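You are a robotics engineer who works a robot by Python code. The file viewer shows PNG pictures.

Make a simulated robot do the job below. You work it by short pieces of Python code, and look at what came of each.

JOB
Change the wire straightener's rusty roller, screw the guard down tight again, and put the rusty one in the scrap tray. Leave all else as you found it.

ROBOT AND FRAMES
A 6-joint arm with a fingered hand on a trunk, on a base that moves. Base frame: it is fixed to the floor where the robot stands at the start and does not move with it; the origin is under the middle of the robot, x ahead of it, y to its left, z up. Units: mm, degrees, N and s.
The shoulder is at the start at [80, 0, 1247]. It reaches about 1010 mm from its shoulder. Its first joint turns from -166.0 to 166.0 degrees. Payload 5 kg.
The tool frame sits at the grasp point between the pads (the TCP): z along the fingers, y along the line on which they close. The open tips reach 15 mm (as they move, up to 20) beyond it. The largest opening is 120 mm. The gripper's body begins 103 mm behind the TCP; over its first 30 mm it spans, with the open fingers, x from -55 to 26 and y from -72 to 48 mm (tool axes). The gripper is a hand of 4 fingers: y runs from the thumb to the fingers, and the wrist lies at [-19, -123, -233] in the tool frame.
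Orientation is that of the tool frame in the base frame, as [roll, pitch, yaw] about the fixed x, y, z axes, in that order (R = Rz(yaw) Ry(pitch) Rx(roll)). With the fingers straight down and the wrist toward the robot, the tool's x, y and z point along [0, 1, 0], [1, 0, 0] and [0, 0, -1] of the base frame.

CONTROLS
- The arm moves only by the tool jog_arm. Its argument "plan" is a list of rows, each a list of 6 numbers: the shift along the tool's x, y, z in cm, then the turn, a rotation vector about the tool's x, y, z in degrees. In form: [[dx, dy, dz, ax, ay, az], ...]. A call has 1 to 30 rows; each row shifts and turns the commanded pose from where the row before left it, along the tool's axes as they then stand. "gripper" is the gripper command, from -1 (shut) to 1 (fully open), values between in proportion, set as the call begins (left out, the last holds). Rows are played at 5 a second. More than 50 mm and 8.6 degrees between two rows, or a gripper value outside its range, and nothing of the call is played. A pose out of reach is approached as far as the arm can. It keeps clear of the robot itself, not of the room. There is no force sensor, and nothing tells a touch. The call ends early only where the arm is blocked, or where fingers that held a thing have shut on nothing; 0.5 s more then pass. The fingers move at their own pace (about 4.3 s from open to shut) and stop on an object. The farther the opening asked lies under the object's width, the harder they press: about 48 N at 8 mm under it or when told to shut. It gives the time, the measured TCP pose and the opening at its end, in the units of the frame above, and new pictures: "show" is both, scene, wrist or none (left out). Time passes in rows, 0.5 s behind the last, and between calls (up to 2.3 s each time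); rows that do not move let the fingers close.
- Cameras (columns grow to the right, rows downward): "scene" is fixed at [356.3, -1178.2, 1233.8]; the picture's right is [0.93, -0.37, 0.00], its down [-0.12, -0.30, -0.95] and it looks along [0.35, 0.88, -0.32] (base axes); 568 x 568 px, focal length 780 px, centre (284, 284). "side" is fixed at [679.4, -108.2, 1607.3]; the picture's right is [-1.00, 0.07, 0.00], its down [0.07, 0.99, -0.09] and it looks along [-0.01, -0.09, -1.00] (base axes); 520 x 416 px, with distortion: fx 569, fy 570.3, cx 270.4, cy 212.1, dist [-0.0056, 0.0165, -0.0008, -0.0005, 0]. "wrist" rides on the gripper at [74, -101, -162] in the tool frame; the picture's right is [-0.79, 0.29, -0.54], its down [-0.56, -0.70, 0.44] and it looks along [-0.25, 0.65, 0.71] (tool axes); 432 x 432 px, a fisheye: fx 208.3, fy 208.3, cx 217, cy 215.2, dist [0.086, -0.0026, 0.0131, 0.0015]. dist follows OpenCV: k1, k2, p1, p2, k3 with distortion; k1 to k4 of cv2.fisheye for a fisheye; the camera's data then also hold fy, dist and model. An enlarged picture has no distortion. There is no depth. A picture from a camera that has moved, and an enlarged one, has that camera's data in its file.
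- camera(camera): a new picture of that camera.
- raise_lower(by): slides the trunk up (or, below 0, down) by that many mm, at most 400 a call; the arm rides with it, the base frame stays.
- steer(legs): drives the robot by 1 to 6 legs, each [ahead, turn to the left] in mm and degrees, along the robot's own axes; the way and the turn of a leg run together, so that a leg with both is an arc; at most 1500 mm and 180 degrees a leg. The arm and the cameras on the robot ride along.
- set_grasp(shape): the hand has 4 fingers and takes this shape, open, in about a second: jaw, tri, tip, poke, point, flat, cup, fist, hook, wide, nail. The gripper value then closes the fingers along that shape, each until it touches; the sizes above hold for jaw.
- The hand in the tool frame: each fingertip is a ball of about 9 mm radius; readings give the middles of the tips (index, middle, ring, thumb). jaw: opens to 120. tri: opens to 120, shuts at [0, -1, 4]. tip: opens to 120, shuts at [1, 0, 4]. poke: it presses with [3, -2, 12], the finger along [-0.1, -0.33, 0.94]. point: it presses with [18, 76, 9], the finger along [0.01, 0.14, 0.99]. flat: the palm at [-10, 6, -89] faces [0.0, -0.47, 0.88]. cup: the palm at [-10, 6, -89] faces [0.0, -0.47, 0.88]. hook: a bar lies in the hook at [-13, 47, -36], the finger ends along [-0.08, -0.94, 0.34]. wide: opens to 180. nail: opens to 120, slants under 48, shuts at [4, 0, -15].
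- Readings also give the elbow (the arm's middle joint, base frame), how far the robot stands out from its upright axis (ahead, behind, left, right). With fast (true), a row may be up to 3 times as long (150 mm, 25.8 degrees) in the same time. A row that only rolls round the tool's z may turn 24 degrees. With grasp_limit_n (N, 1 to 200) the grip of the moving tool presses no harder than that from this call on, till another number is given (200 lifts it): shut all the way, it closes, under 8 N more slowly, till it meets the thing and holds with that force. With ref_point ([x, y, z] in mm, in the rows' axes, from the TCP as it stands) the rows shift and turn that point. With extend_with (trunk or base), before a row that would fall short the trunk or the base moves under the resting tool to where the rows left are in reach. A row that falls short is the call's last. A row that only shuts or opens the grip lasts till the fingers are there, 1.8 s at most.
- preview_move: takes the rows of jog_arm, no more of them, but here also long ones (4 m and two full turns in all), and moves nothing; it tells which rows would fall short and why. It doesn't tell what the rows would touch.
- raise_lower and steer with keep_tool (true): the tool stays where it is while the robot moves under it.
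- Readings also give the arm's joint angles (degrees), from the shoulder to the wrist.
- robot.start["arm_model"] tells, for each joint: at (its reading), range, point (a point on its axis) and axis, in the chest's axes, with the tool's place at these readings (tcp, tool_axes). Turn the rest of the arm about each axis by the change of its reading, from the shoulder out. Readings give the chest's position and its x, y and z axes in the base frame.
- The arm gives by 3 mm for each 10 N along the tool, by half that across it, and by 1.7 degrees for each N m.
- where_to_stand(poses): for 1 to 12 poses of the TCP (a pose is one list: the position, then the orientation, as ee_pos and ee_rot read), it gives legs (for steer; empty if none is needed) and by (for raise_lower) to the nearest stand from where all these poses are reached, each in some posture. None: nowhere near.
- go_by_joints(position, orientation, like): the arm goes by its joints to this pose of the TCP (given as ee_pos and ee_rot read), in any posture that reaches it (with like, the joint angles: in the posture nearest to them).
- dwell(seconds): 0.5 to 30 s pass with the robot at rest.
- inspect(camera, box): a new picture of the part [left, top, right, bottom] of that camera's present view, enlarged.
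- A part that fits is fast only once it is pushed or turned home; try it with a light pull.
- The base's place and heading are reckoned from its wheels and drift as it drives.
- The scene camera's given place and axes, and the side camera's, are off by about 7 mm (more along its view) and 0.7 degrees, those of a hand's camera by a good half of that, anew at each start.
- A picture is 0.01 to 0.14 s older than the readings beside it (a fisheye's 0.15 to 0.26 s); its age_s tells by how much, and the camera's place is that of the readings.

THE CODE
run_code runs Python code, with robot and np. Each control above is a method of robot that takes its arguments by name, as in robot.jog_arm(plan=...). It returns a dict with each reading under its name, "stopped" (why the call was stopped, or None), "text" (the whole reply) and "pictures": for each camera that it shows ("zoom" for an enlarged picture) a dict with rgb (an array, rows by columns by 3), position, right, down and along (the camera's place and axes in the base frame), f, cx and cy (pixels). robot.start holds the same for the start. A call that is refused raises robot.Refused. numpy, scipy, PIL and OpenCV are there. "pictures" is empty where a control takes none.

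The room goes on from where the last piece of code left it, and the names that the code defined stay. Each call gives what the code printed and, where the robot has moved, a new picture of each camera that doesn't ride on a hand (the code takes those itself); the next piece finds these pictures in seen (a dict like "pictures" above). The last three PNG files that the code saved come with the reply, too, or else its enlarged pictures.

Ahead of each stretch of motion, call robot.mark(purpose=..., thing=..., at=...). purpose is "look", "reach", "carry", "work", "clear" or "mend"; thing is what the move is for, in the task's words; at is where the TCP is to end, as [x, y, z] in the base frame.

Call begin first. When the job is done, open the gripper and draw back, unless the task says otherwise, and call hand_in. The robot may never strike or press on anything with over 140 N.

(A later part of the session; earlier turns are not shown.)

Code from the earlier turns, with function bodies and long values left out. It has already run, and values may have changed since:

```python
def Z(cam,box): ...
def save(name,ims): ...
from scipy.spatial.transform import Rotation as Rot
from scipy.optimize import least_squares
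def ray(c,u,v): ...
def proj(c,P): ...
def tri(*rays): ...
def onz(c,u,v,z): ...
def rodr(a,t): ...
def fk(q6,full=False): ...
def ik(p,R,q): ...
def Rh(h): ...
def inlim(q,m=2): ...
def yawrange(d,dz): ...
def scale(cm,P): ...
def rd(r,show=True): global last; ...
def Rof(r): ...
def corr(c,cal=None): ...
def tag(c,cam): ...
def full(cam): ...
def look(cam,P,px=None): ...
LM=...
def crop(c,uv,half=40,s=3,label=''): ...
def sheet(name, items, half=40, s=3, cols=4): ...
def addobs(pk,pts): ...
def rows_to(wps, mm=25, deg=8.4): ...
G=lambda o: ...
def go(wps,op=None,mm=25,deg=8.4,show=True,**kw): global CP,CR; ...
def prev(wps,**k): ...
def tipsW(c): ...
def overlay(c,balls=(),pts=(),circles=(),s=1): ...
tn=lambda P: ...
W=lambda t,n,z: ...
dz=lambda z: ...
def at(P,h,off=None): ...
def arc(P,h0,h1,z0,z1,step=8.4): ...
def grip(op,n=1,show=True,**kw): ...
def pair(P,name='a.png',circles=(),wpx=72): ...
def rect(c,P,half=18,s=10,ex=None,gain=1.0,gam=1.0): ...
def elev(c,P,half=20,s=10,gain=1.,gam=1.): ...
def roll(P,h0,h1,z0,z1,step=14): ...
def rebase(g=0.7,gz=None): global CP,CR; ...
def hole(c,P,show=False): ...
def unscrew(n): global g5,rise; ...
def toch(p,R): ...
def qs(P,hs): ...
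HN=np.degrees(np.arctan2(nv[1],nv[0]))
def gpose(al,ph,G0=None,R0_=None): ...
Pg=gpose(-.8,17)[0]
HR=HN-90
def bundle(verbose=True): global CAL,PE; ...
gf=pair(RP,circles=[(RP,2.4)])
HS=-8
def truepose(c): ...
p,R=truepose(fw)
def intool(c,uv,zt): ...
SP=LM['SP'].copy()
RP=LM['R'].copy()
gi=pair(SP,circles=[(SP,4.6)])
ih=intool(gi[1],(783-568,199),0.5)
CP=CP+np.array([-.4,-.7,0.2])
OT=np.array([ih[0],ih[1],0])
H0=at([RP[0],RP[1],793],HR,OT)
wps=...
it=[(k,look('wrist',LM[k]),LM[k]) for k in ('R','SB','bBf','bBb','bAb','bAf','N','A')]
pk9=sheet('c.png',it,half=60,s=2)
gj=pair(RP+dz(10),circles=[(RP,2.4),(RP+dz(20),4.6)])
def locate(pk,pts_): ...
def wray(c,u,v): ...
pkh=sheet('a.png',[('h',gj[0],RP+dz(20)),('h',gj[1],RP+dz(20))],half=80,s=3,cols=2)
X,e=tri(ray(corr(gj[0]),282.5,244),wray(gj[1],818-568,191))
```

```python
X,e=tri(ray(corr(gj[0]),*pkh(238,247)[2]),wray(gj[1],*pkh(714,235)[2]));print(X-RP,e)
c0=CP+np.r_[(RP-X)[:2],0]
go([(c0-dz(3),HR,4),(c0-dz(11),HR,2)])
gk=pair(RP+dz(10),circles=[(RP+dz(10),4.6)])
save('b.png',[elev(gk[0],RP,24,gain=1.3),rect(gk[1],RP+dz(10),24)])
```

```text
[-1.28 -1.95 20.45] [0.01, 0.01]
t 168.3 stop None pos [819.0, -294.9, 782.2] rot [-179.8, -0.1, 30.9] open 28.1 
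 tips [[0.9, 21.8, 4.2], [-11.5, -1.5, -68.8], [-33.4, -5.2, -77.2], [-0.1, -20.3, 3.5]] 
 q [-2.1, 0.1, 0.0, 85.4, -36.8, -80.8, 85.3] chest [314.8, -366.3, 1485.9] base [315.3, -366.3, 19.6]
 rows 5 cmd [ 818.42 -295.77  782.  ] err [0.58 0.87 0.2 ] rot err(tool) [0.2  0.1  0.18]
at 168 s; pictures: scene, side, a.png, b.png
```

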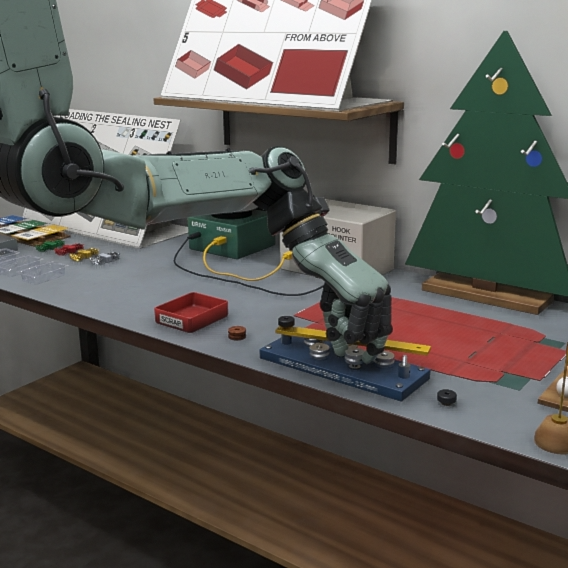

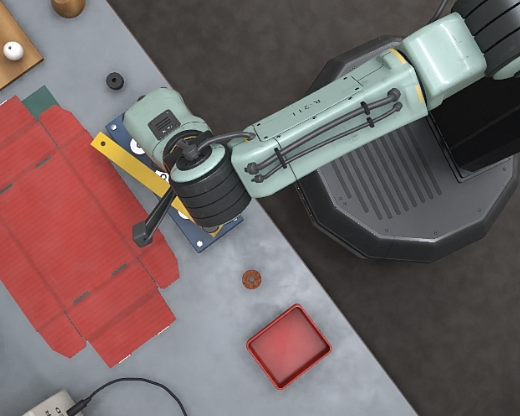

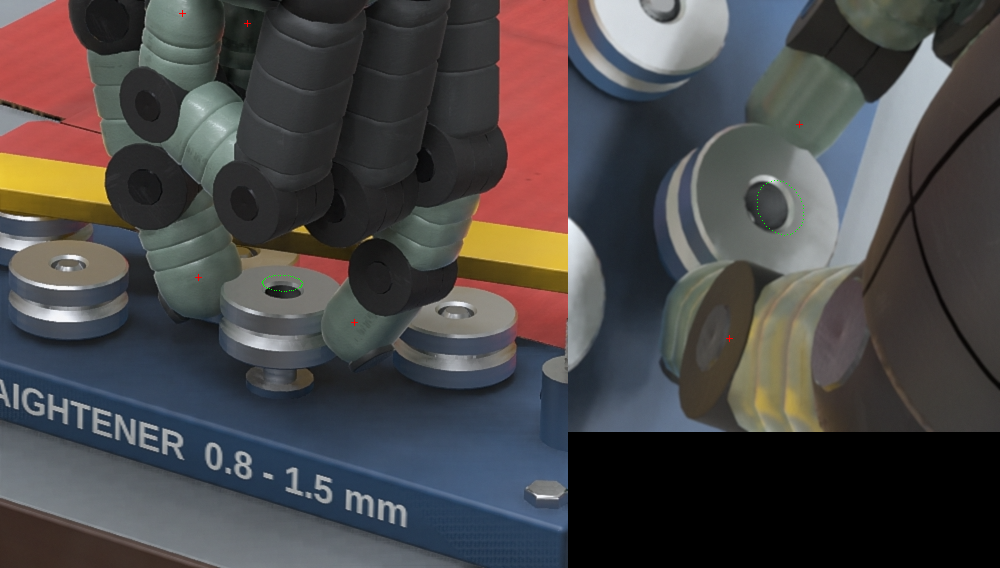

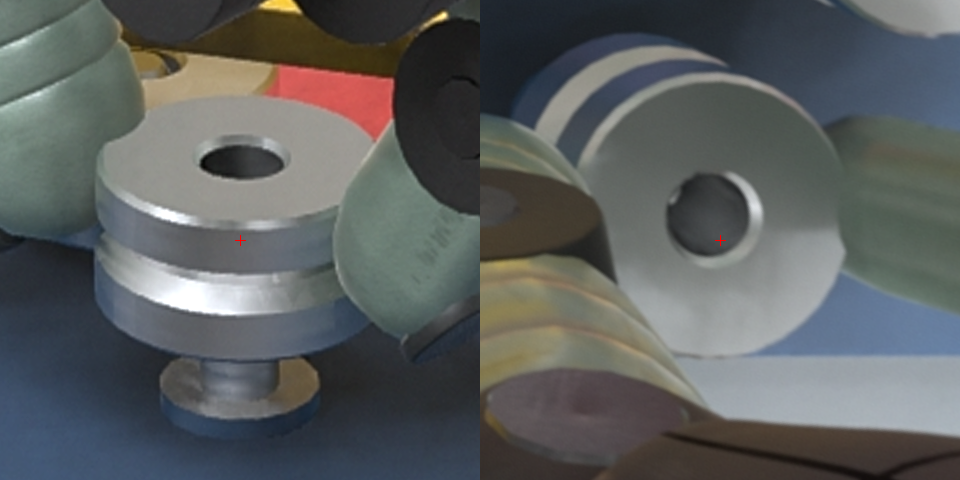

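```python
robot.mark(purpose='work',thing='new roller (press home)',at=list(CP-dz(9.8)))
go([(CP-dz(9.8),HR,2.5)])
gl=pair(RP,circles=[(RP,4.6)])
save('b.png',[elev(gl[0],RP,24,gain=1.3),elev(gf[0],RP,24,gain=1.3)])
```

```text
t 169.3 stop None pos [818.4, -296.5, 772.9] rot [-179.9, -0.1, 30.8] open 26.7 
 tips [[0.9, 21.8, 4.2], [-11.5, -1.5, -68.8], [-33.4, -5.2, -77.2], [0.2, -20.1, 2.9]] 
 q [-2.2, 0.4, 0.0, 83.5, -37.0, -79.7, 86.5] chest [314.3, -366.5, 1486.0] base [315.2, -366.3, 19.6]
 rows 4 cmd [ 818.42 -295.77  772.2 ] err [-0.02 -0.73  0.7 ] rot err(tool) [0.1  0.1  0.28]
at 169 s; pictures: scene, side, a.png, b.png
```

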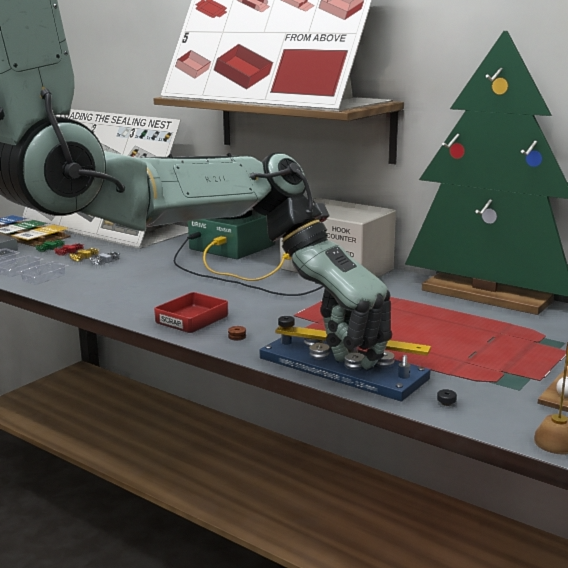

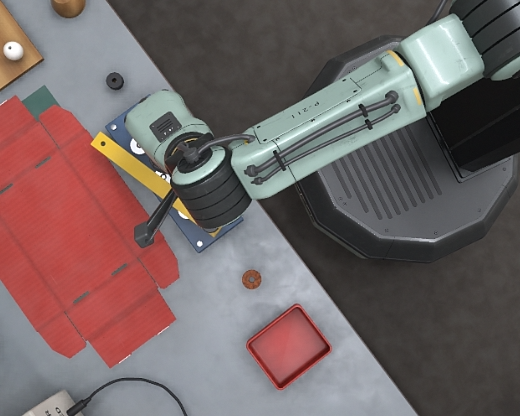

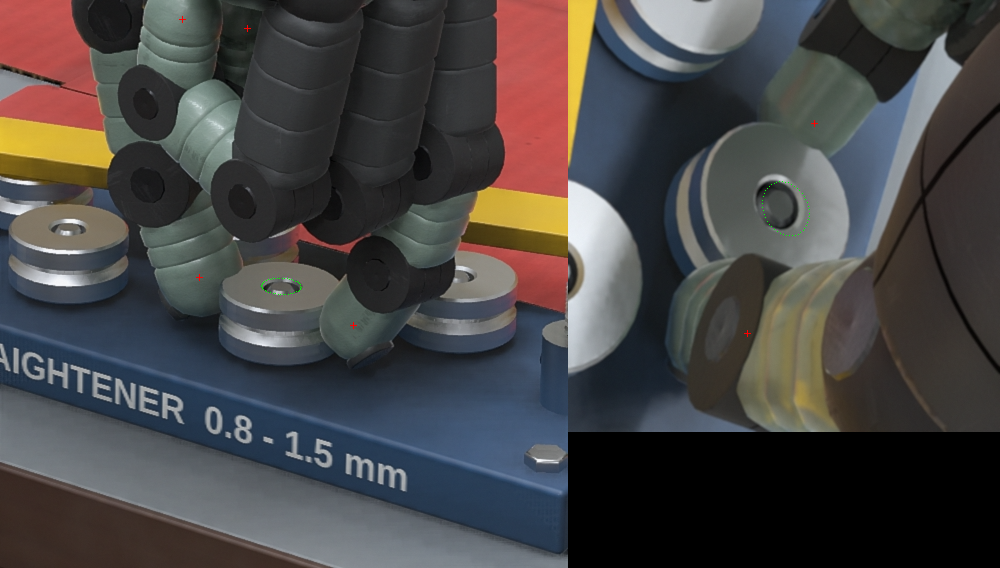

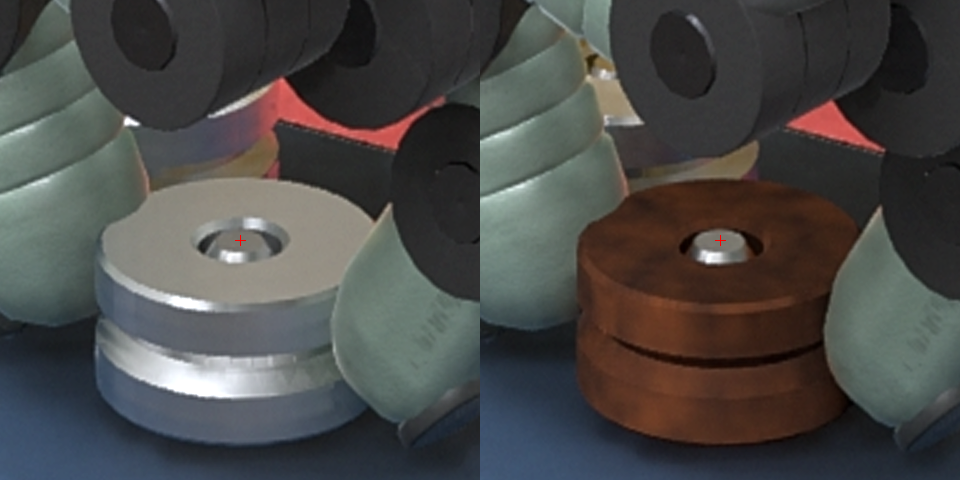

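```python
robot.mark(purpose='clear',thing='new roller',at=list(CP+dz(40)))
grip(37,show=False)
robot.mark(purpose='reach',thing='guard',at=list(Pg))
go([(CP+dz(16),HR,8),(CP+dz(38),HR+8,22),(Pg+dz(42),HN+17,25)])
rd(robot.set_grasp(shape='tri'))
GH=W(200*np.cos(np.radians(17)),200*np.sin(np.radians(17)),776)
it=[('G',look(c_,GH),GH) for c_ in ('scene','side','wrist')]+[(k,look('wrist',LM[k]),LM[k]) for k in ('R','SB','bBf','bBb','N')]
pk10=sheet('c.png',it,half=60,s=2)
```

```text
t 174.0 stop None pos [912.9, -310.0, 818.4] rot [-180.0, 0.0, 138.0] open 38.8 
 tips [[0.6, 27.7, 4.2], [-11.2, -3.9, -56.4], [-33.2, -8.3, -66.0], [-0.2, -28.6, 3.0]] 
 q [28.8, 11.9, 0.0, 77.0, 32.6, -70.1, -63.4] chest [316.3, -368.1, 1487.5] base [315.2, -366.3, 19.6]
 rows 15 cmd [ 913.34 -308.85  820.16] err [-0.44 -1.15 -1.76] rot err(tool) [0.   0.   0.08]
t 174.9 stop None pos [912.4, -309.7, 818.7] rot [179.9, 0.0, 137.8] open 111.7 
 tips [[9.6, 65.9, 5.5], [-12.8, 63.6, 4.6], [-33.2, -8.3, -66.0], [-0.5, -69.3, 2.4]] 
 q [28.7, 11.9, 0.0, 77.1, 32.6, -70.0, -63.2] chest [315.5, -367.2, 1485.9] base [315.3, -366.3, 19.6]
at 175 s; pictures: scene, side, c.png
```

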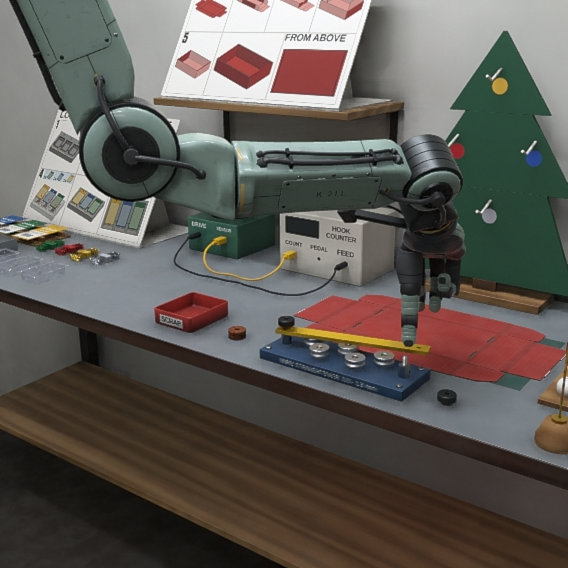

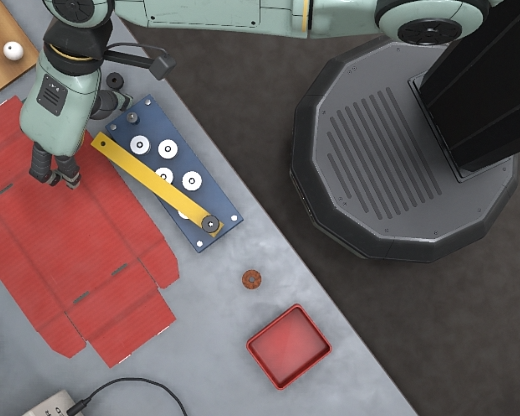

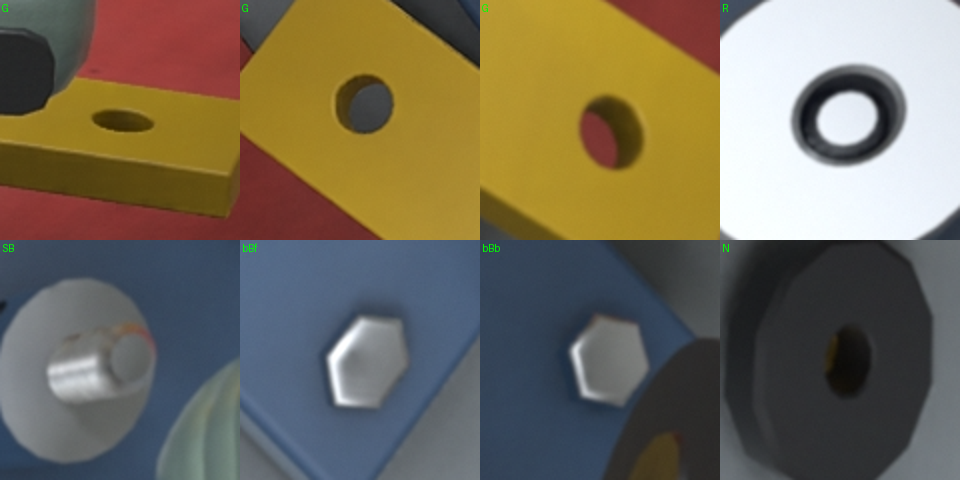

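```python
locate(pk10,[(847.5,117.5),(131,358),(369,362),(610,361),(848.5,361)])
GH,e=tri(ray(corr(it[0][1]),*pk10(123,121.5)[2]),ray(corr(it[1][1]),*pk10(364,104)[2]),wray(it[2][1],*pk10(612,132)[2]))
A=LM['A'].copy();B=LM['B'].copy()
tv=(LM['SB']-A);tv[2]=0;L=np.linalg.norm(tv);tv/=L;nv=np.array([-tv[1],tv[0],0]);HN=np.degrees(np.arctan2(nv[1],nv[0]));print(L,HN)
g=tn(GH);print(g,e,np.hypot(*g[:2]),np.degrees(np.arctan2(g[1],g[0])),truepose(it[2][1])[0]-CP)
```

```text
pose corr [-0.59  0.19 -1.2   0.04 -0.04 -0.  ] res [0.13 0.03 0.1  0.12 0.05]
199.6177259192257 31.049992548569307
[192.19  57.15 776.75] [0.05, 0.11, 0.14] 200.50417216000838 16.560947301706058 [-1.52 -0.66 -2.66]
at 175 s; pictures: none, as the robot has not moved
```

```python
CP=CP+0.7*(truepose(it[2][1])[0]-CP)
GP=W(197,0,780.9);PH=16.56
Pg,Rg=gpose(-.82,PH)
go([(Pg+dz(26),HN+PH,2.4),(Pg+dz(10),Rg,5.5)],op=35)
it=[('G',look('wrist',GH),GH)]+[(k,look('wrist',LM[k]),LM[k]) for k in ('R','SB','bBf','bBb','N','bAb','bAf')]
LM['G']=GH
pk11=sheet('c.png',it,half=60,s=2)
fs=look('scene',GH,95);fw=look('wrist',GH,72)
save('a.png',[overlay(fs,tipsW(fs)[[0,1,3]]),overlay(fw,tipsW(fw)[[0,1,3]],circles=[(GH,3.5)])])
```

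```text
t 177.3 stop None pos [914.6, -309.5, 788.2] rot [-179.8, -0.6, 137.2] open 33.8 
 tips [[11.5, 26.0, 4.6], [-10.8, 26.0, 5.4], [-32.8, -8.0, -65.2], [1.0, -27.9, 4.6]] 
 q [28.9, 13.1, 0.0, 70.3, 33.7, -65.7, -65.7] chest [315.4, -367.3, 1485.9] base [315.3, -366.3, 19.6]
 rows 9 cmd [ 912.38 -310.28  788.19] err [2.22 0.78 0.01] rot err(tool) [ 0.19 -0.22  0.41]
at 177 s; pictures: scene, side, c.png, a.png
```

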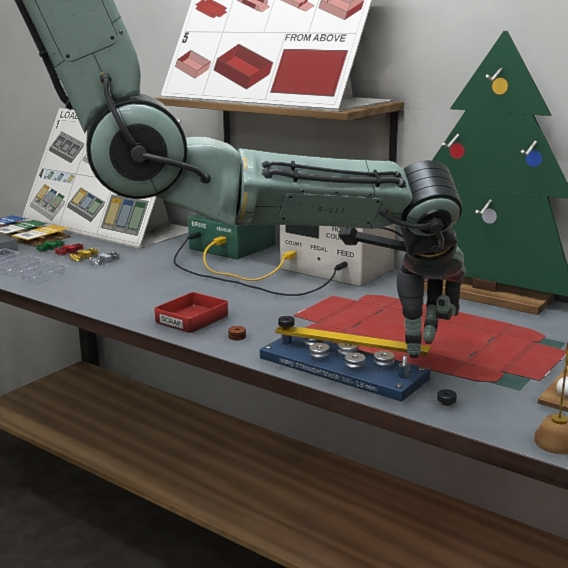

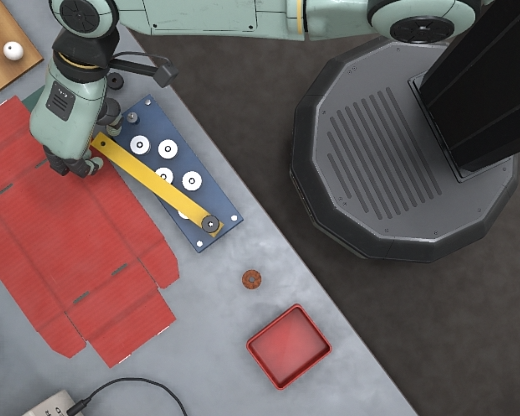

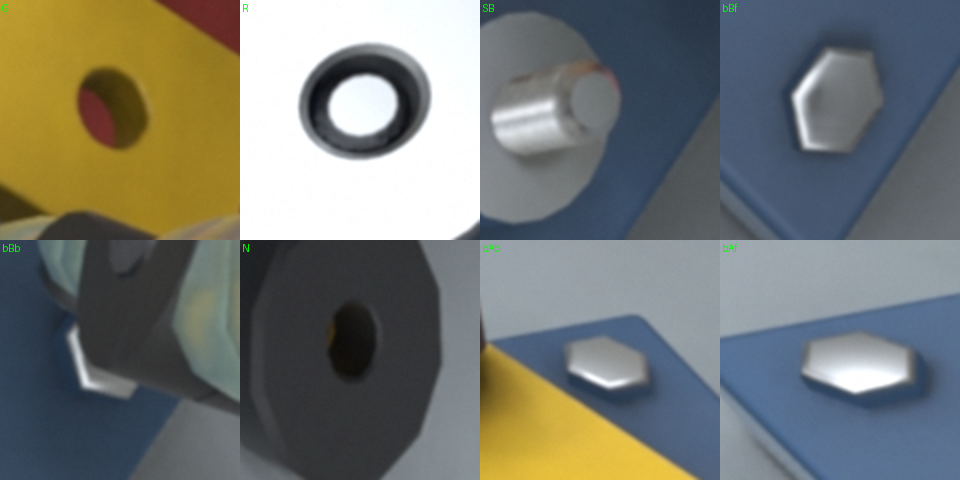

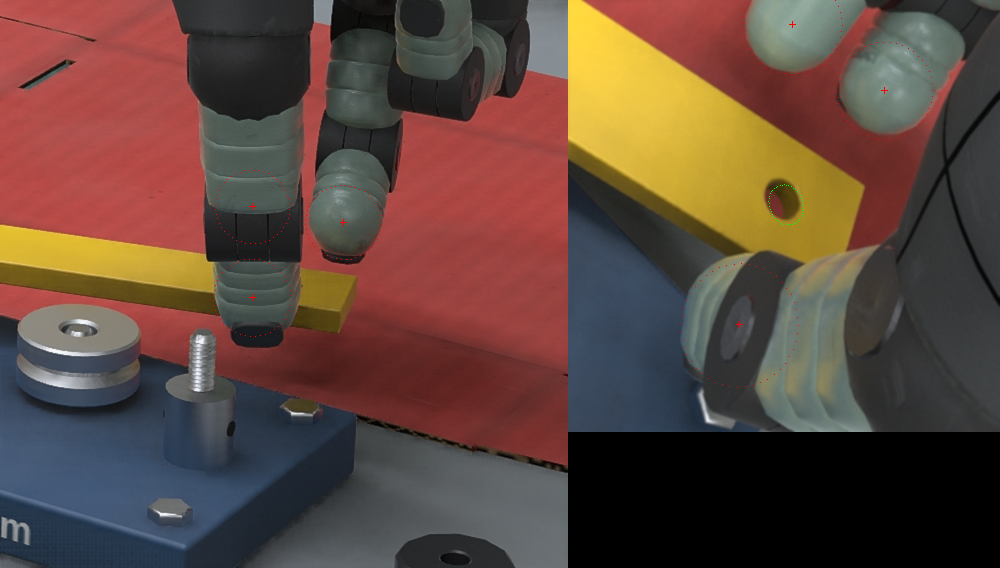

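```python
locate(pk11,[(113.5,108.5),(363,104.5),(594,101),(839,99),(353,340.5),(608,361),(859,361)])
d_=truepose(it[0][1])[0]-CP;print(d_)
CP=CP+0.8*d_
go([(Pg,Rg,5)])
grip(0,grasp_limit_n=10)
gm=pair(GH,circles=[(GH,3.5)])
```

```text
pose corr [-0.62 -1.35  1.47 -0.02  0.07  0.05] res [0.07 0.1  0.03 0.09 0.05 0.01 0.05]
[ 1.6  -0.57  1.48]
t 178.3 stop None pos [912.9, -308.8, 777.8] rot [-179.8, -0.5, 137.2] open 33.8 
 tips [[11.5, 26.0, 4.6], [-10.8, 26.0, 5.4], [-32.8, -8.0, -65.2], [1.0, -27.9, 4.6]] 
 q [28.7, 13.2, 0.0, 68.3, 34.2, -64.0, -66.8] chest [315.4, -367.2, 1485.9] base [315.3, -366.3, 19.6]
 rows 3 cmd [ 912.38 -310.28  778.19] err [ 0.52  1.48 -0.39] rot err(tool) [ 0.2  -0.32  0.41]
t 179.8 stop None pos [912.4, -309.2, 777.5] rot [-179.8, -0.5, 137.2] open 19.3 
 tips [[11.0, 18.0, 4.8], [-11.4, 18.6, 5.0], [-32.7, -8.6, -72.8], [-0.4, -19.9, 3.3]] 
 q [28.7, 13.2, 0.0, 68.3, 34.2, -64.0, -66.9] chest [315.4, -367.2, 1485.9] base [315.3, -366.3, 19.6]
at 180 s; pictures: scene, side, a.png
```

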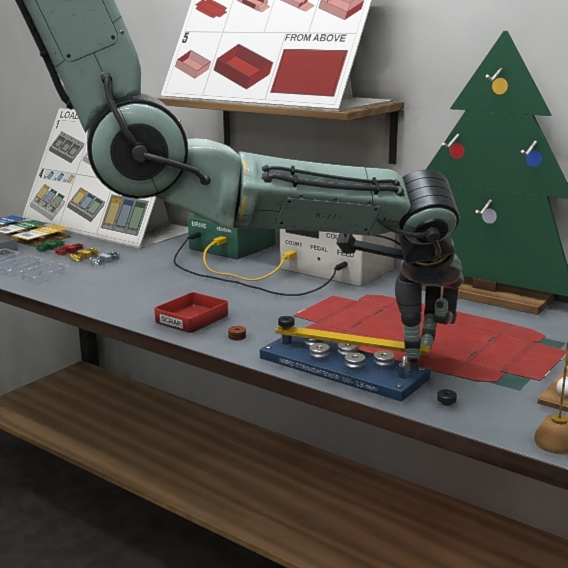

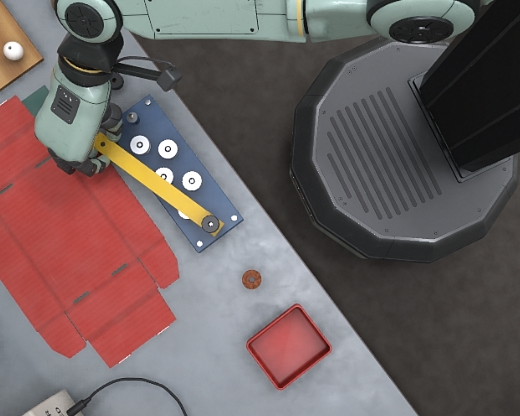

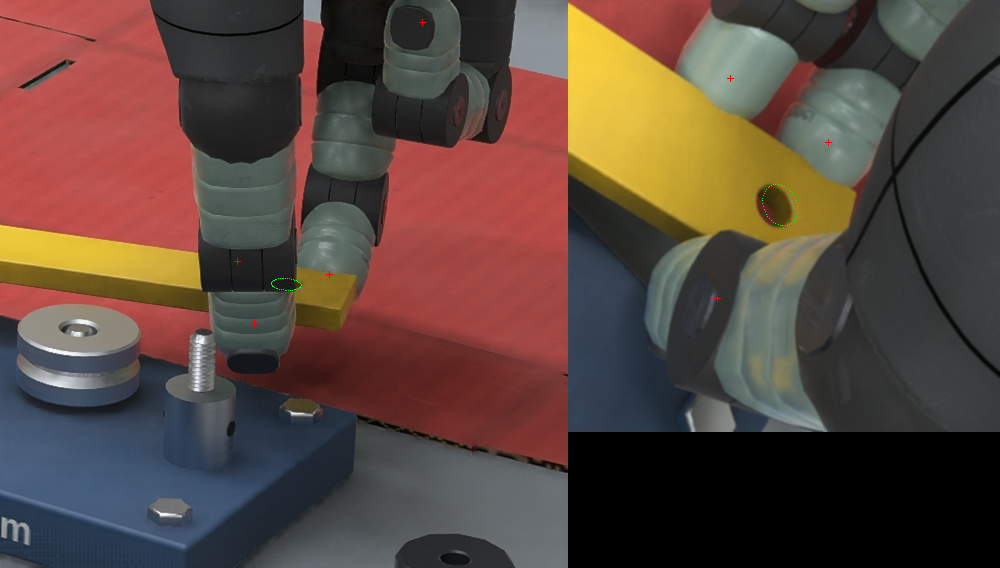

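```python
robot.mark(purpose='work',thing='guard (swing back onto the stud)',at=list(GP))
go([gpose(.5,PH),gpose(2,PH),gpose(3.6,16.2),gpose(5,15)]+[gpose(5.7,p) for p in (13,10.5,8,5.5,3,.9)]+[gpose(4.3,0)])
HP=W(199.6,0,795.2)
it=[('h',look(c_,HP),HP) for c_ in ('scene','side','wrist')]+[(k,look('wrist',LM[k]),LM[k]) for k in ('R','bBf','N','bAb','bAf')]
pk12=sheet('c.png',it,half=60,s=2)
gn=pair(W(197,0,790))
```

```text
t 182.3 stop None pos [867.7, -344.6, 794.9] rot [-179.9, 4.4, 120.8] open 19.2 
 tips [[11.0, 18.0, 4.8], [-11.4, 18.6, 5.0], [-32.4, -6.5, -78.0], [-0.4, -19.9, 3.3]] 
 q [29.9, 0.3, 0.0, 87.8, 24.2, -58.7, -49.8] chest [315.7, -367.3, 1485.9] base [315.3, -366.3, 19.6]
 rows 11 cmd [ 868.03 -345.5   796.26] err [-0.33  0.9  -1.36] rot err(tool) [ 0.12 -0.1   0.25]
at 182 s; pictures: scene, side, c.png, a.png
```

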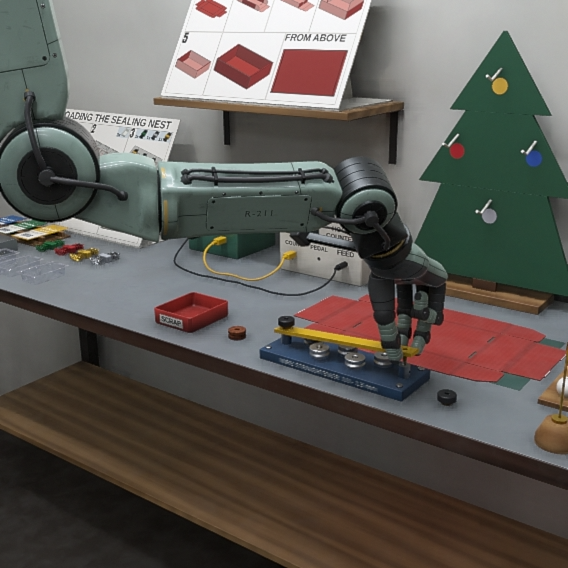

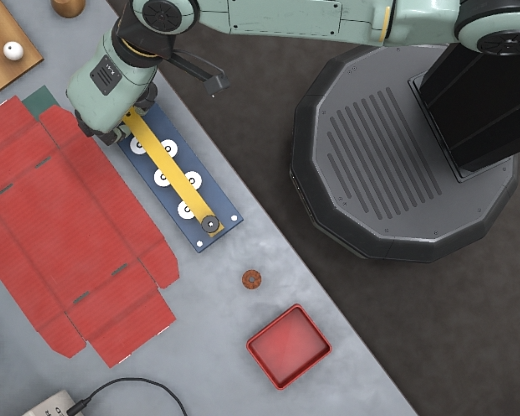

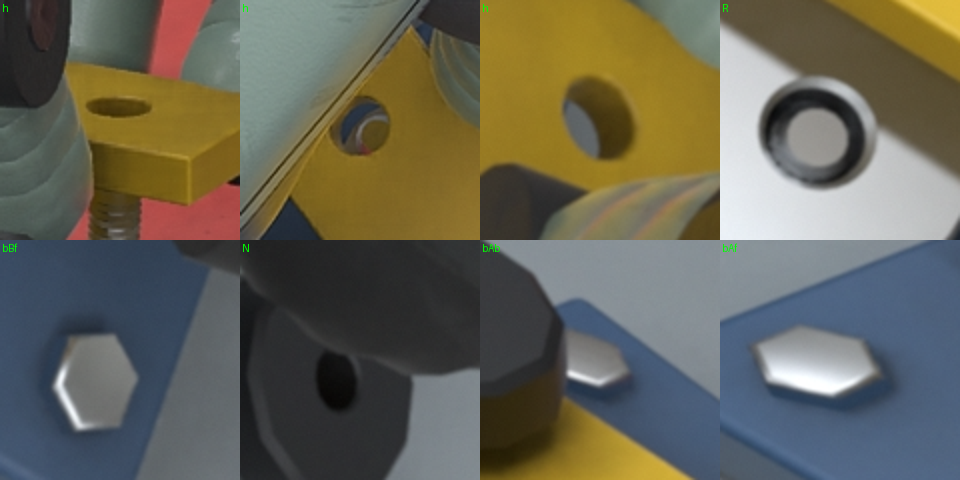

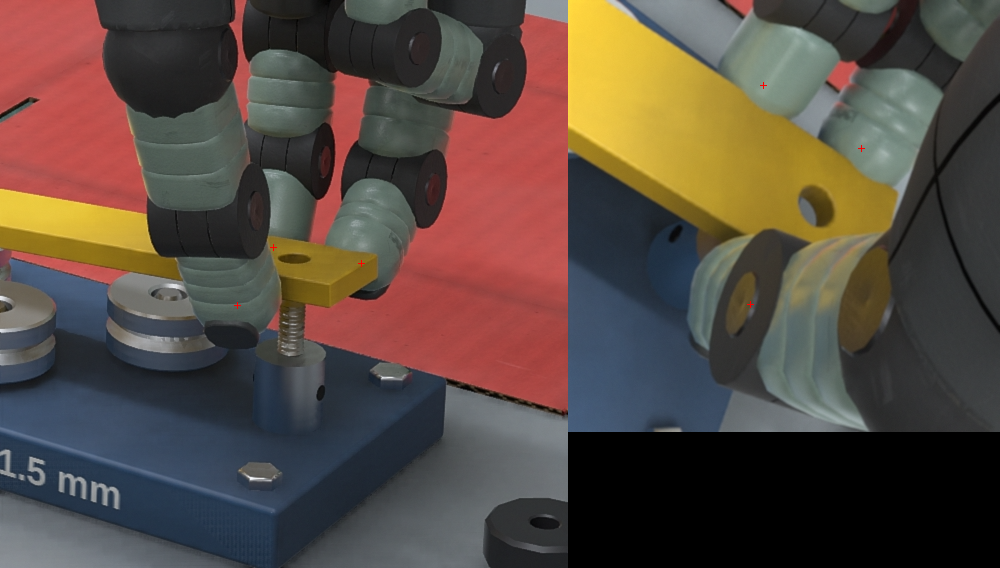

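```python
locate(pk12,[(817,138),(96,381.5),(337,380),(817,360)])
X,e=tri(ray(corr(it[0][1]),*pk12(119.5,107)[2]),ray(corr(it[1][1]),*pk12(361,125.5)[2]),wray(it[2][1],*pk12(599.5,117.5)[2]))
g=tn(X);print(g,e)
dph=-np.degrees(g[1]/200)
assert abs(g[1])<3 and abs(g[0]-199.3)<1.3
go([gpose(a,dph) for a in (3.9,3.4,2.9,2.2,1.4,.7,.1,-.35)])
go_=pair(W(197,0,781));gos=look('side',W(197,0,781))
save('b.png',[gos['rgb'],elev(go_[0],LM['SB']-dz(8),22,gain=1.4)])
```

```text
pose corr [ 2.2   0.76  1.41 -0.32 -0.23  0.23] res [0.14 0.06 0.14 0.13]
[198.91   0.97 797.02] [0.54, 0.85, 1.11]
t 184.2 stop None pos [867.2, -345.6, 779.5] rot [180.0, -0.2, 120.7] open 20.5 
 tips [[10.1, 18.0, 4.2], [-10.8, 17.8, 4.2], [-33.2, -5.2, -77.6], [-0.4, -19.9, 3.3]] 
 q [32.1, 2.4, 0.0, 82.4, 28.7, -59.6, -52.5] chest [315.4, -367.3, 1485.9] base [315.3, -366.3, 19.6]
 rows 8 cmd [ 867.66 -346.73  779.75] err [-0.46  1.13 -0.25] rot err(tool) [-0.   -0.15  0.07]
at 184 s; pictures: scene, side, a.png, b.png
```

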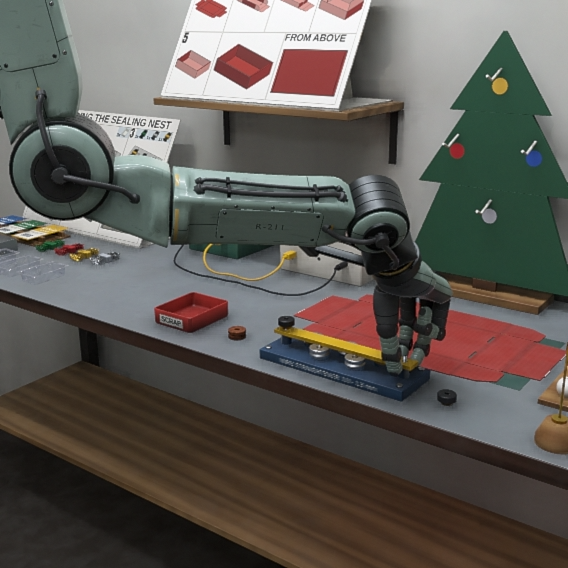

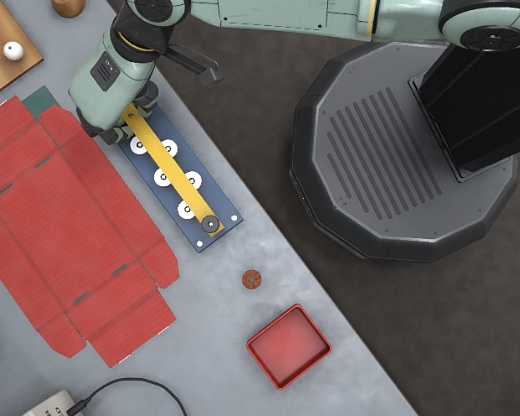

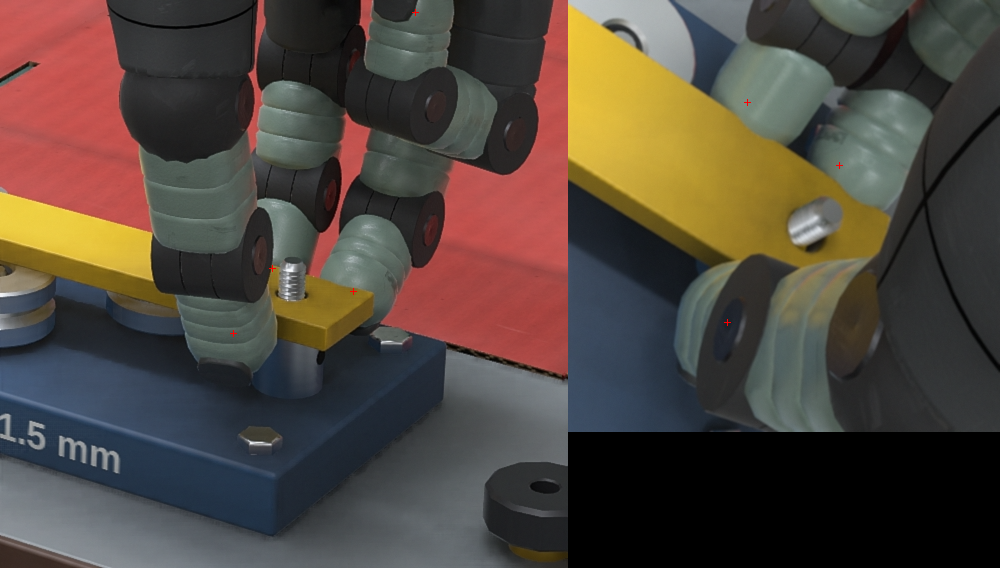

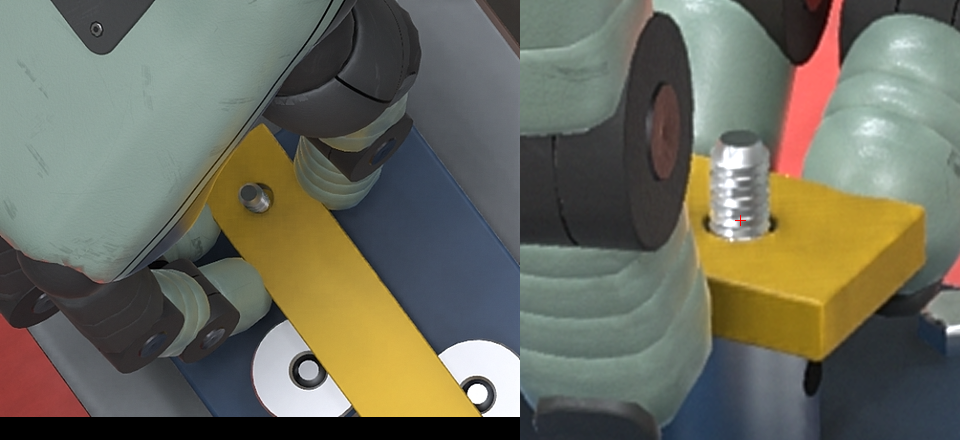

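```python
N=LM['N'].copy()
robot.mark(purpose='reach',thing='right guard nut',at=list(N))
grip(40,show=False)
go([(GP+dz(14),HN,8),(W(203,-1,812),HN+1,18),(W(255,-9,808),35,22),(N+dz(32),35,18),(N+dz(15),35,9)])
it=[(k,look('wrist',LM[k]),LM[k]) for k in ('N','SB','bBf','bBb')]
pk13=sheet('c.png',it,half=60,s=2)
fs=look('scene',N,95);fw=look('wrist',N,72)
save('a.png',[overlay(fs,tipsW(fs)[[0,1,3]]),overlay(fw,tipsW(fw)[[0,1,3]],circles=[(N,3.5)])])
```

```text
t 188.3 stop None pos [895.1, -412.6, 770.5] rot [-179.9, 0.0, 124.8] open 40.5 
 tips [[12.0, 29.2, 4.5], [-11.7, 28.9, 4.5], [-32.9, -7.8, -65.7], [-1.3, -30.4, 2.5]] 
 q [40.3, 10.9, 0.0, 70.2, 33.8, -62.7, -66.6] chest [315.4, -367.3, 1485.9] base [315.3, -366.3, 19.6]
 rows 11 cmd [ 895.98 -413.56  770.6 ] err [-0.88  0.96 -0.1 ] rot err(tool) [0.1 0.  0.2]
at 188 s; pictures: scene, side, c.png, a.png
```

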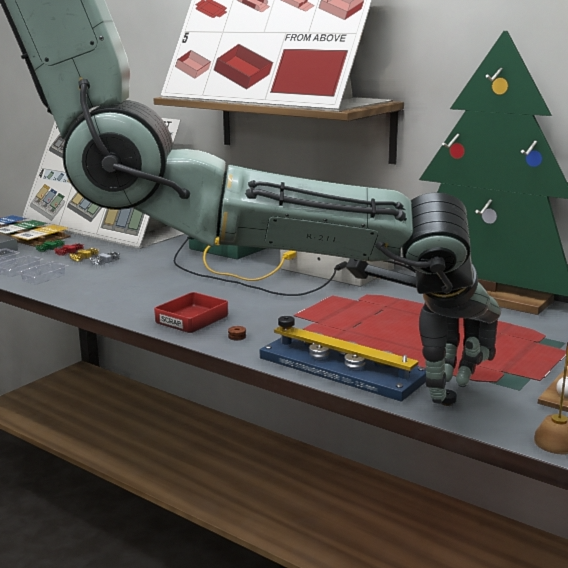

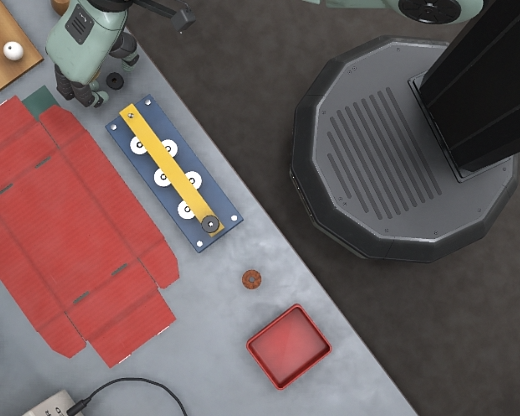

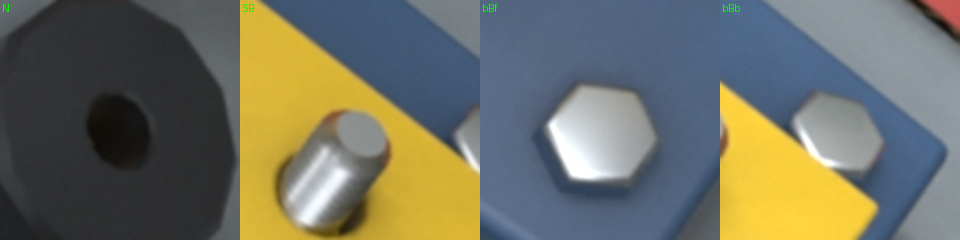

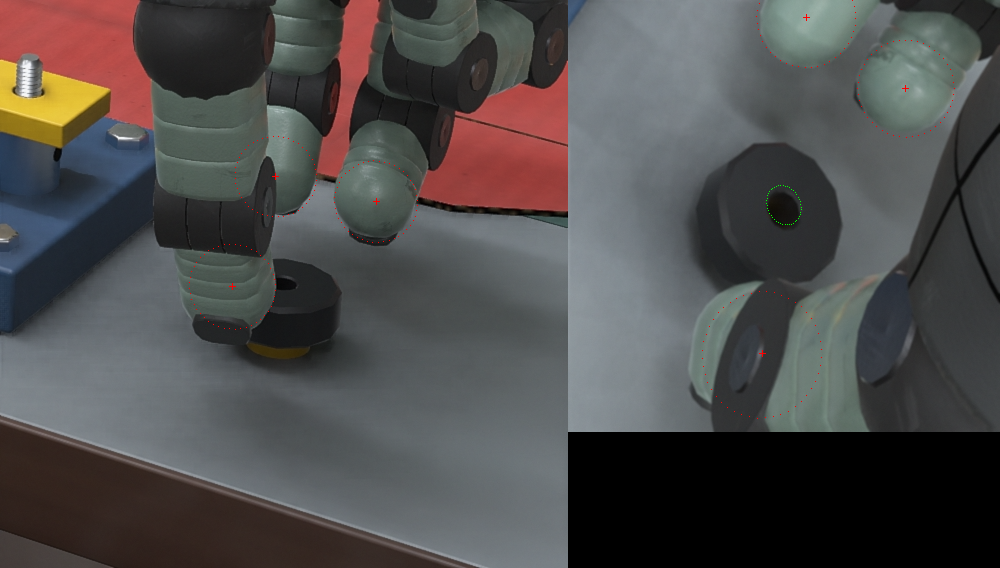

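```python
locate(pk13,[(121,129.5),(361,134.5),(603,133),(839,133)])
d_=truepose(it[0][1])[0]-CP;print(d_)
CP=CP+0.7*d_
go([(N+dz(.9),35,5)])
grip(0,grasp_limit_n=12)
assert 14<last['opening']<22
robot.mark(purpose='carry',thing='right guard nut',at=[B[0],B[1],799])
SB=LM['SB'].copy();HB=np.array([SB[0],SB[1],808.])
wps=[(CP+dz(10),35,5),(W(266,-11,800),55,15),(W(248,-8,822),80,15),(HB+dz(14),120,15),(HB,128,7)]
prev(wps)
go(wps)
it=[('h',look(c_,HB),HB-dz(.8)) for c_ in ('scene','wrist')]+[(k,look('wrist',LM[k]),LM[k]) for k in ('R','bBf','bBb','bAf','K','SB')]
pk14=sheet('c.png',it,half=60,s=2)
gp=pair(SB+dz(10))
```

```text
pose corr [-0.24  0.74  1.01  0.06 -0.01 -0.08] res [0.08 0.03 0.   0.09]
[-1.13  1.7   0.92]
t 189.3 stop None pos [895.8, -412.9, 755.8] rot [-179.9, 0.0, 124.8] open 40.5 
 tips [[12.0, 29.2, 4.5], [-11.7, 28.9, 4.5], [-32.9, -7.8, -65.7], [-1.3, -30.4, 2.5]] 
 q [40.4, 11.7, 0.0, 66.5, 34.8, -60.4, -68.5] chest [315.5, -367.3, 1485.9] base [315.3, -366.3, 19.6]
 rows 3 cmd [ 895.98 -413.56  756.5 ] err [-0.18  0.66 -0.7 ] rot err(tool) [0.1 0.  0.2]
t 191.0 stop None pos [895.9, -413.2, 755.7] rot [-179.9, -0.1, 124.9] open 18.8 
 tips [[11.9, 15.6, 4.3], [-12.8, 17.4, 3.8], [-33.0, -7.5, -71.4], [0.0, -20.2, 2.5]] 
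 q [40.5, 11.7, 0.0, 66.5, 34.8, -60.3, -68.6] chest [315.4, -367.2, 1485.9] base [315.3, -366.3, 19.6]
every row is in reach
fingertips at the last pose, as now bent (base frame): [[851.0, -343.0, 803.0], [869.0, -328.0, 803.0], [901.0, -335.0, 878.0], [882.0, -364.0, 804.0]]
t 194.4 stop None pos [868.9, -349.1, 806.5] rot [179.8, -0.1, -141.9] open 17.8 
 tips [[12.0, 16.4, 4.7], [-11.8, 17.4, 4.3], [-32.7, -4.8, -77.6], [0.0, -19.4, 3.5]] 
 q [28.8, 35.0, 0.0, 38.0, 24.6, -101.1, -138.5] chest [315.8, -367.1, 1485.9] base [315.3, -366.3, 19.6]
 rows 15 cmd [ 869.82 -348.47  808.  ] err [-0.92 -0.63 -1.5 ] rot err(tool) [-0.2  0.1 -0.1]
at 194 s; pictures: scene, side, c.png, a.png
```

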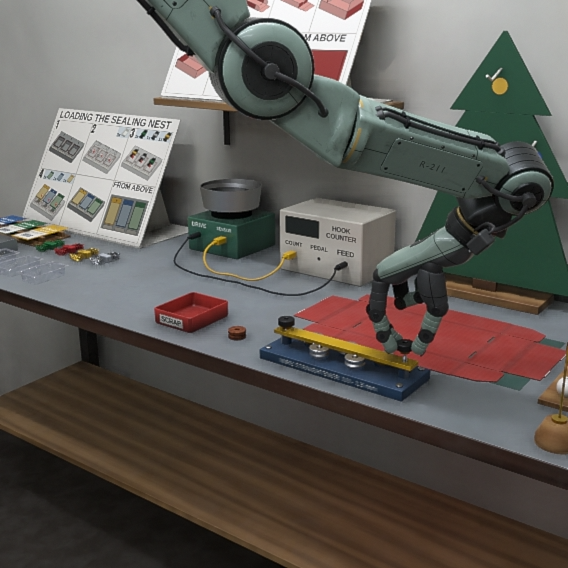

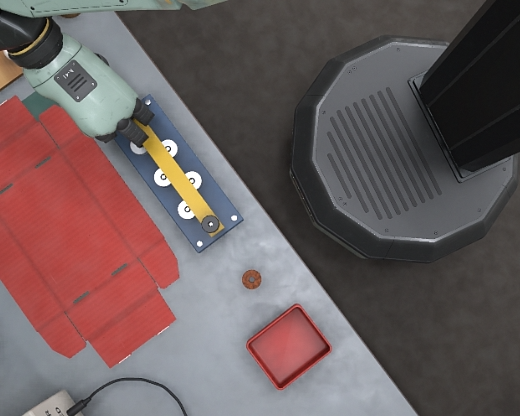

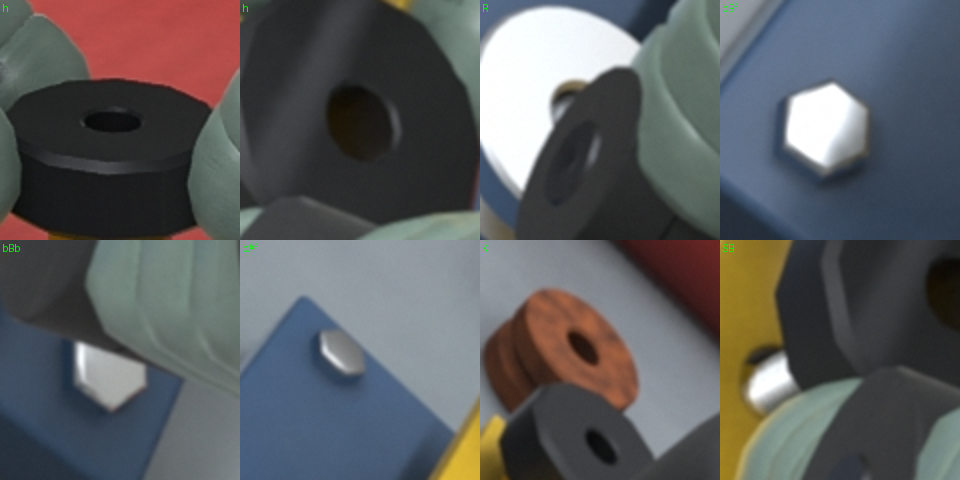

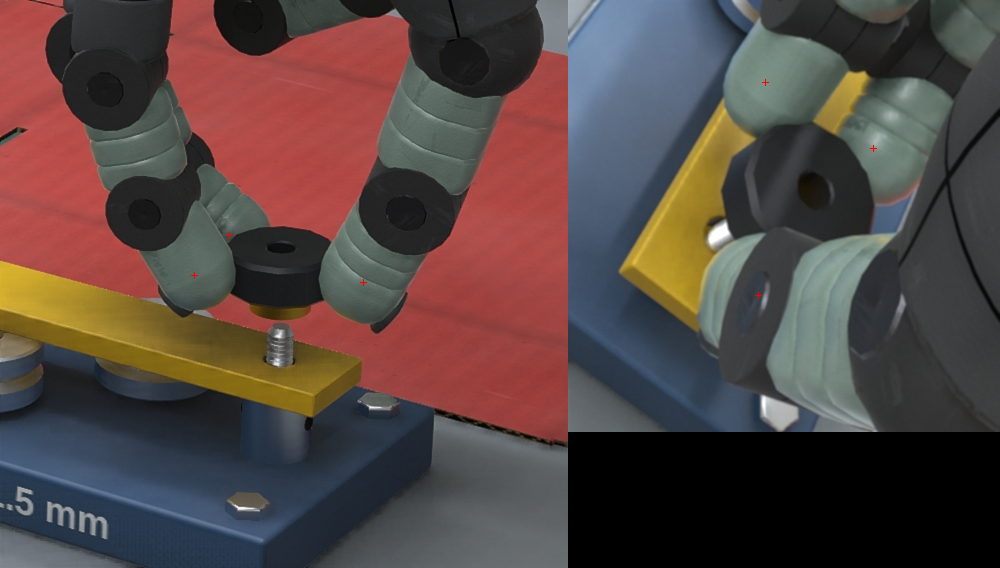

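```python
locate(pk14,[(827.5,125),(110.5,365),(342,352),(584,347)])
X,e=tri(ray(corr(it[0][1]),*pk14(113,120)[2]),wray(it[1][1],*pk14(364,123)[2]))
print(X,X-SB,e,truepose(it[1][1])[0]-CP)
print('in hand',intool(it[1][1],pk14(364,123)[2],0.8))
```

```text
pose corr [ 0.1   1.58 -0.23 -0.01 -0.01 -0.59] res [0.22 0.24 0.22 0.24]
[ 870.25 -346.11  806.22] [ 0.43  2.35 18.8 ] [0.08, 0.08] [-0.82  0.95 -1.73]
in hand [-2.2   0.94  0.8 ]
at 194 s; pictures: none, as the robot has not moved
```

```python
for ps in ([(827.5,125),(110.5,365),(342,352)],[(827.5,125),(110.5,365)],[(827.5,125),(342,352)],[(827.5,125),(342,352),(584,347)]):
    locate(pk14,ps)
    X,e=tri(ray(corr(it[0][1]),*pk14(113,120)[2]),wray(it[1][1],*pk14(364,123)[2]));print(X-SB,e)
def posed(c):
    e=PE[c['pose']];R=Rot.from_rotvec(np.radians(e[3:])).as_matrix();o=dict(c);o['position']=c['pt']+e[:3]+R@(c['position']-c['pt']);o['pt']=c['pt']+e[:3]
    for k in('right','down','along','Rt'):o[k]=R@c[k]
    return o
save('a.png',[rect(posed(gp[1]),SB-dz(8),16),rect(posed(it[4][1]),LM['bBb'],8,20),rect(posed(it[3][1]),LM['bBf'],8,20)])
```

```text
pose corr [ 0.13  1.64 -0.55  0.14  0.01 -0.5 ] res [0.17 0.18 0.18]
[ 0.43  2.24 18.8 ] [0.01, 0.01]
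pose corr [ 0.02  1.39 -0.08  0.    0.03 -0.05] res [0.09 0.06]
[ 0.34  2.22 18.87] [0.09, 0.09]
pose corr [ 0.36  1.24  0.12  0.04  0.01 -0.52] res [0.12 0.13]
[ 0.61  2.5  18.65] [0.01, 0.01]
pose corr [ 0.39  1.1   0.55 -0.12 -0.02 -0.59] res [0.07 0.17 0.2 ]
[ 0.67  2.67 18.61] [0.04, 0.04]
at 194 s; pictures: a.png
```

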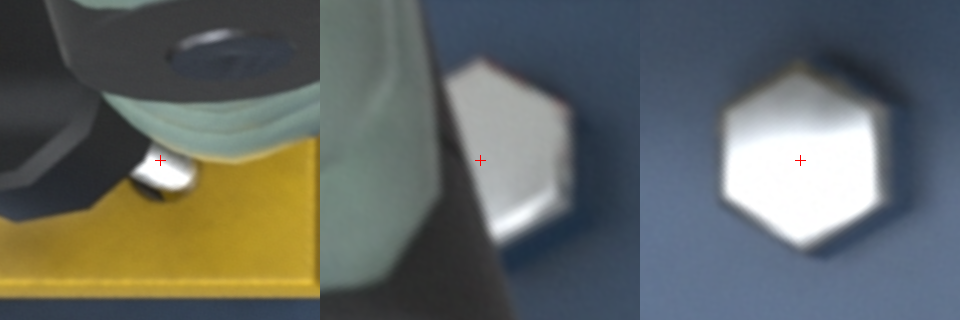

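```python
c0=CP-np.array([.45,2.3,0])
go([(c0-dz(1.5),128,3),(c0-dz(9.2),128,1.6)])
gq=pair(B,circles=[(B+dz(4),3.5)])
print(hole(gq[0],B+dz(4)))
save('b.png',[elev(gq[0],B,20,gain=2),rect(gq[1],B+dz(4),20,gain=2.2)])
```

```text
t 196.0 stop None pos [870.0, -350.0, 797.7] rot [179.8, -0.2, -142.1] open 18.5 
 tips [[12.0, 16.4, 4.7], [-12.0, 16.9, 3.8], [-32.7, -4.8, -77.6], [0.0, -19.4, 3.5]] 
 q [29.1, 36.1, 0.0, 34.3, 24.4, -98.8, -139.7] chest [315.7, -366.9, 1485.8] base [315.2, -366.3, 19.6]
 rows 6 cmd [ 869.37 -350.77  798.8 ] err [ 0.63  0.77 -1.1 ] rot err(tool) [-0.2  0.2  0.1]
(np.float64(0.0), np.float64(0.4), 0.9242966771125793)
at 196 s; pictures: scene, side, a.png, b.png
```

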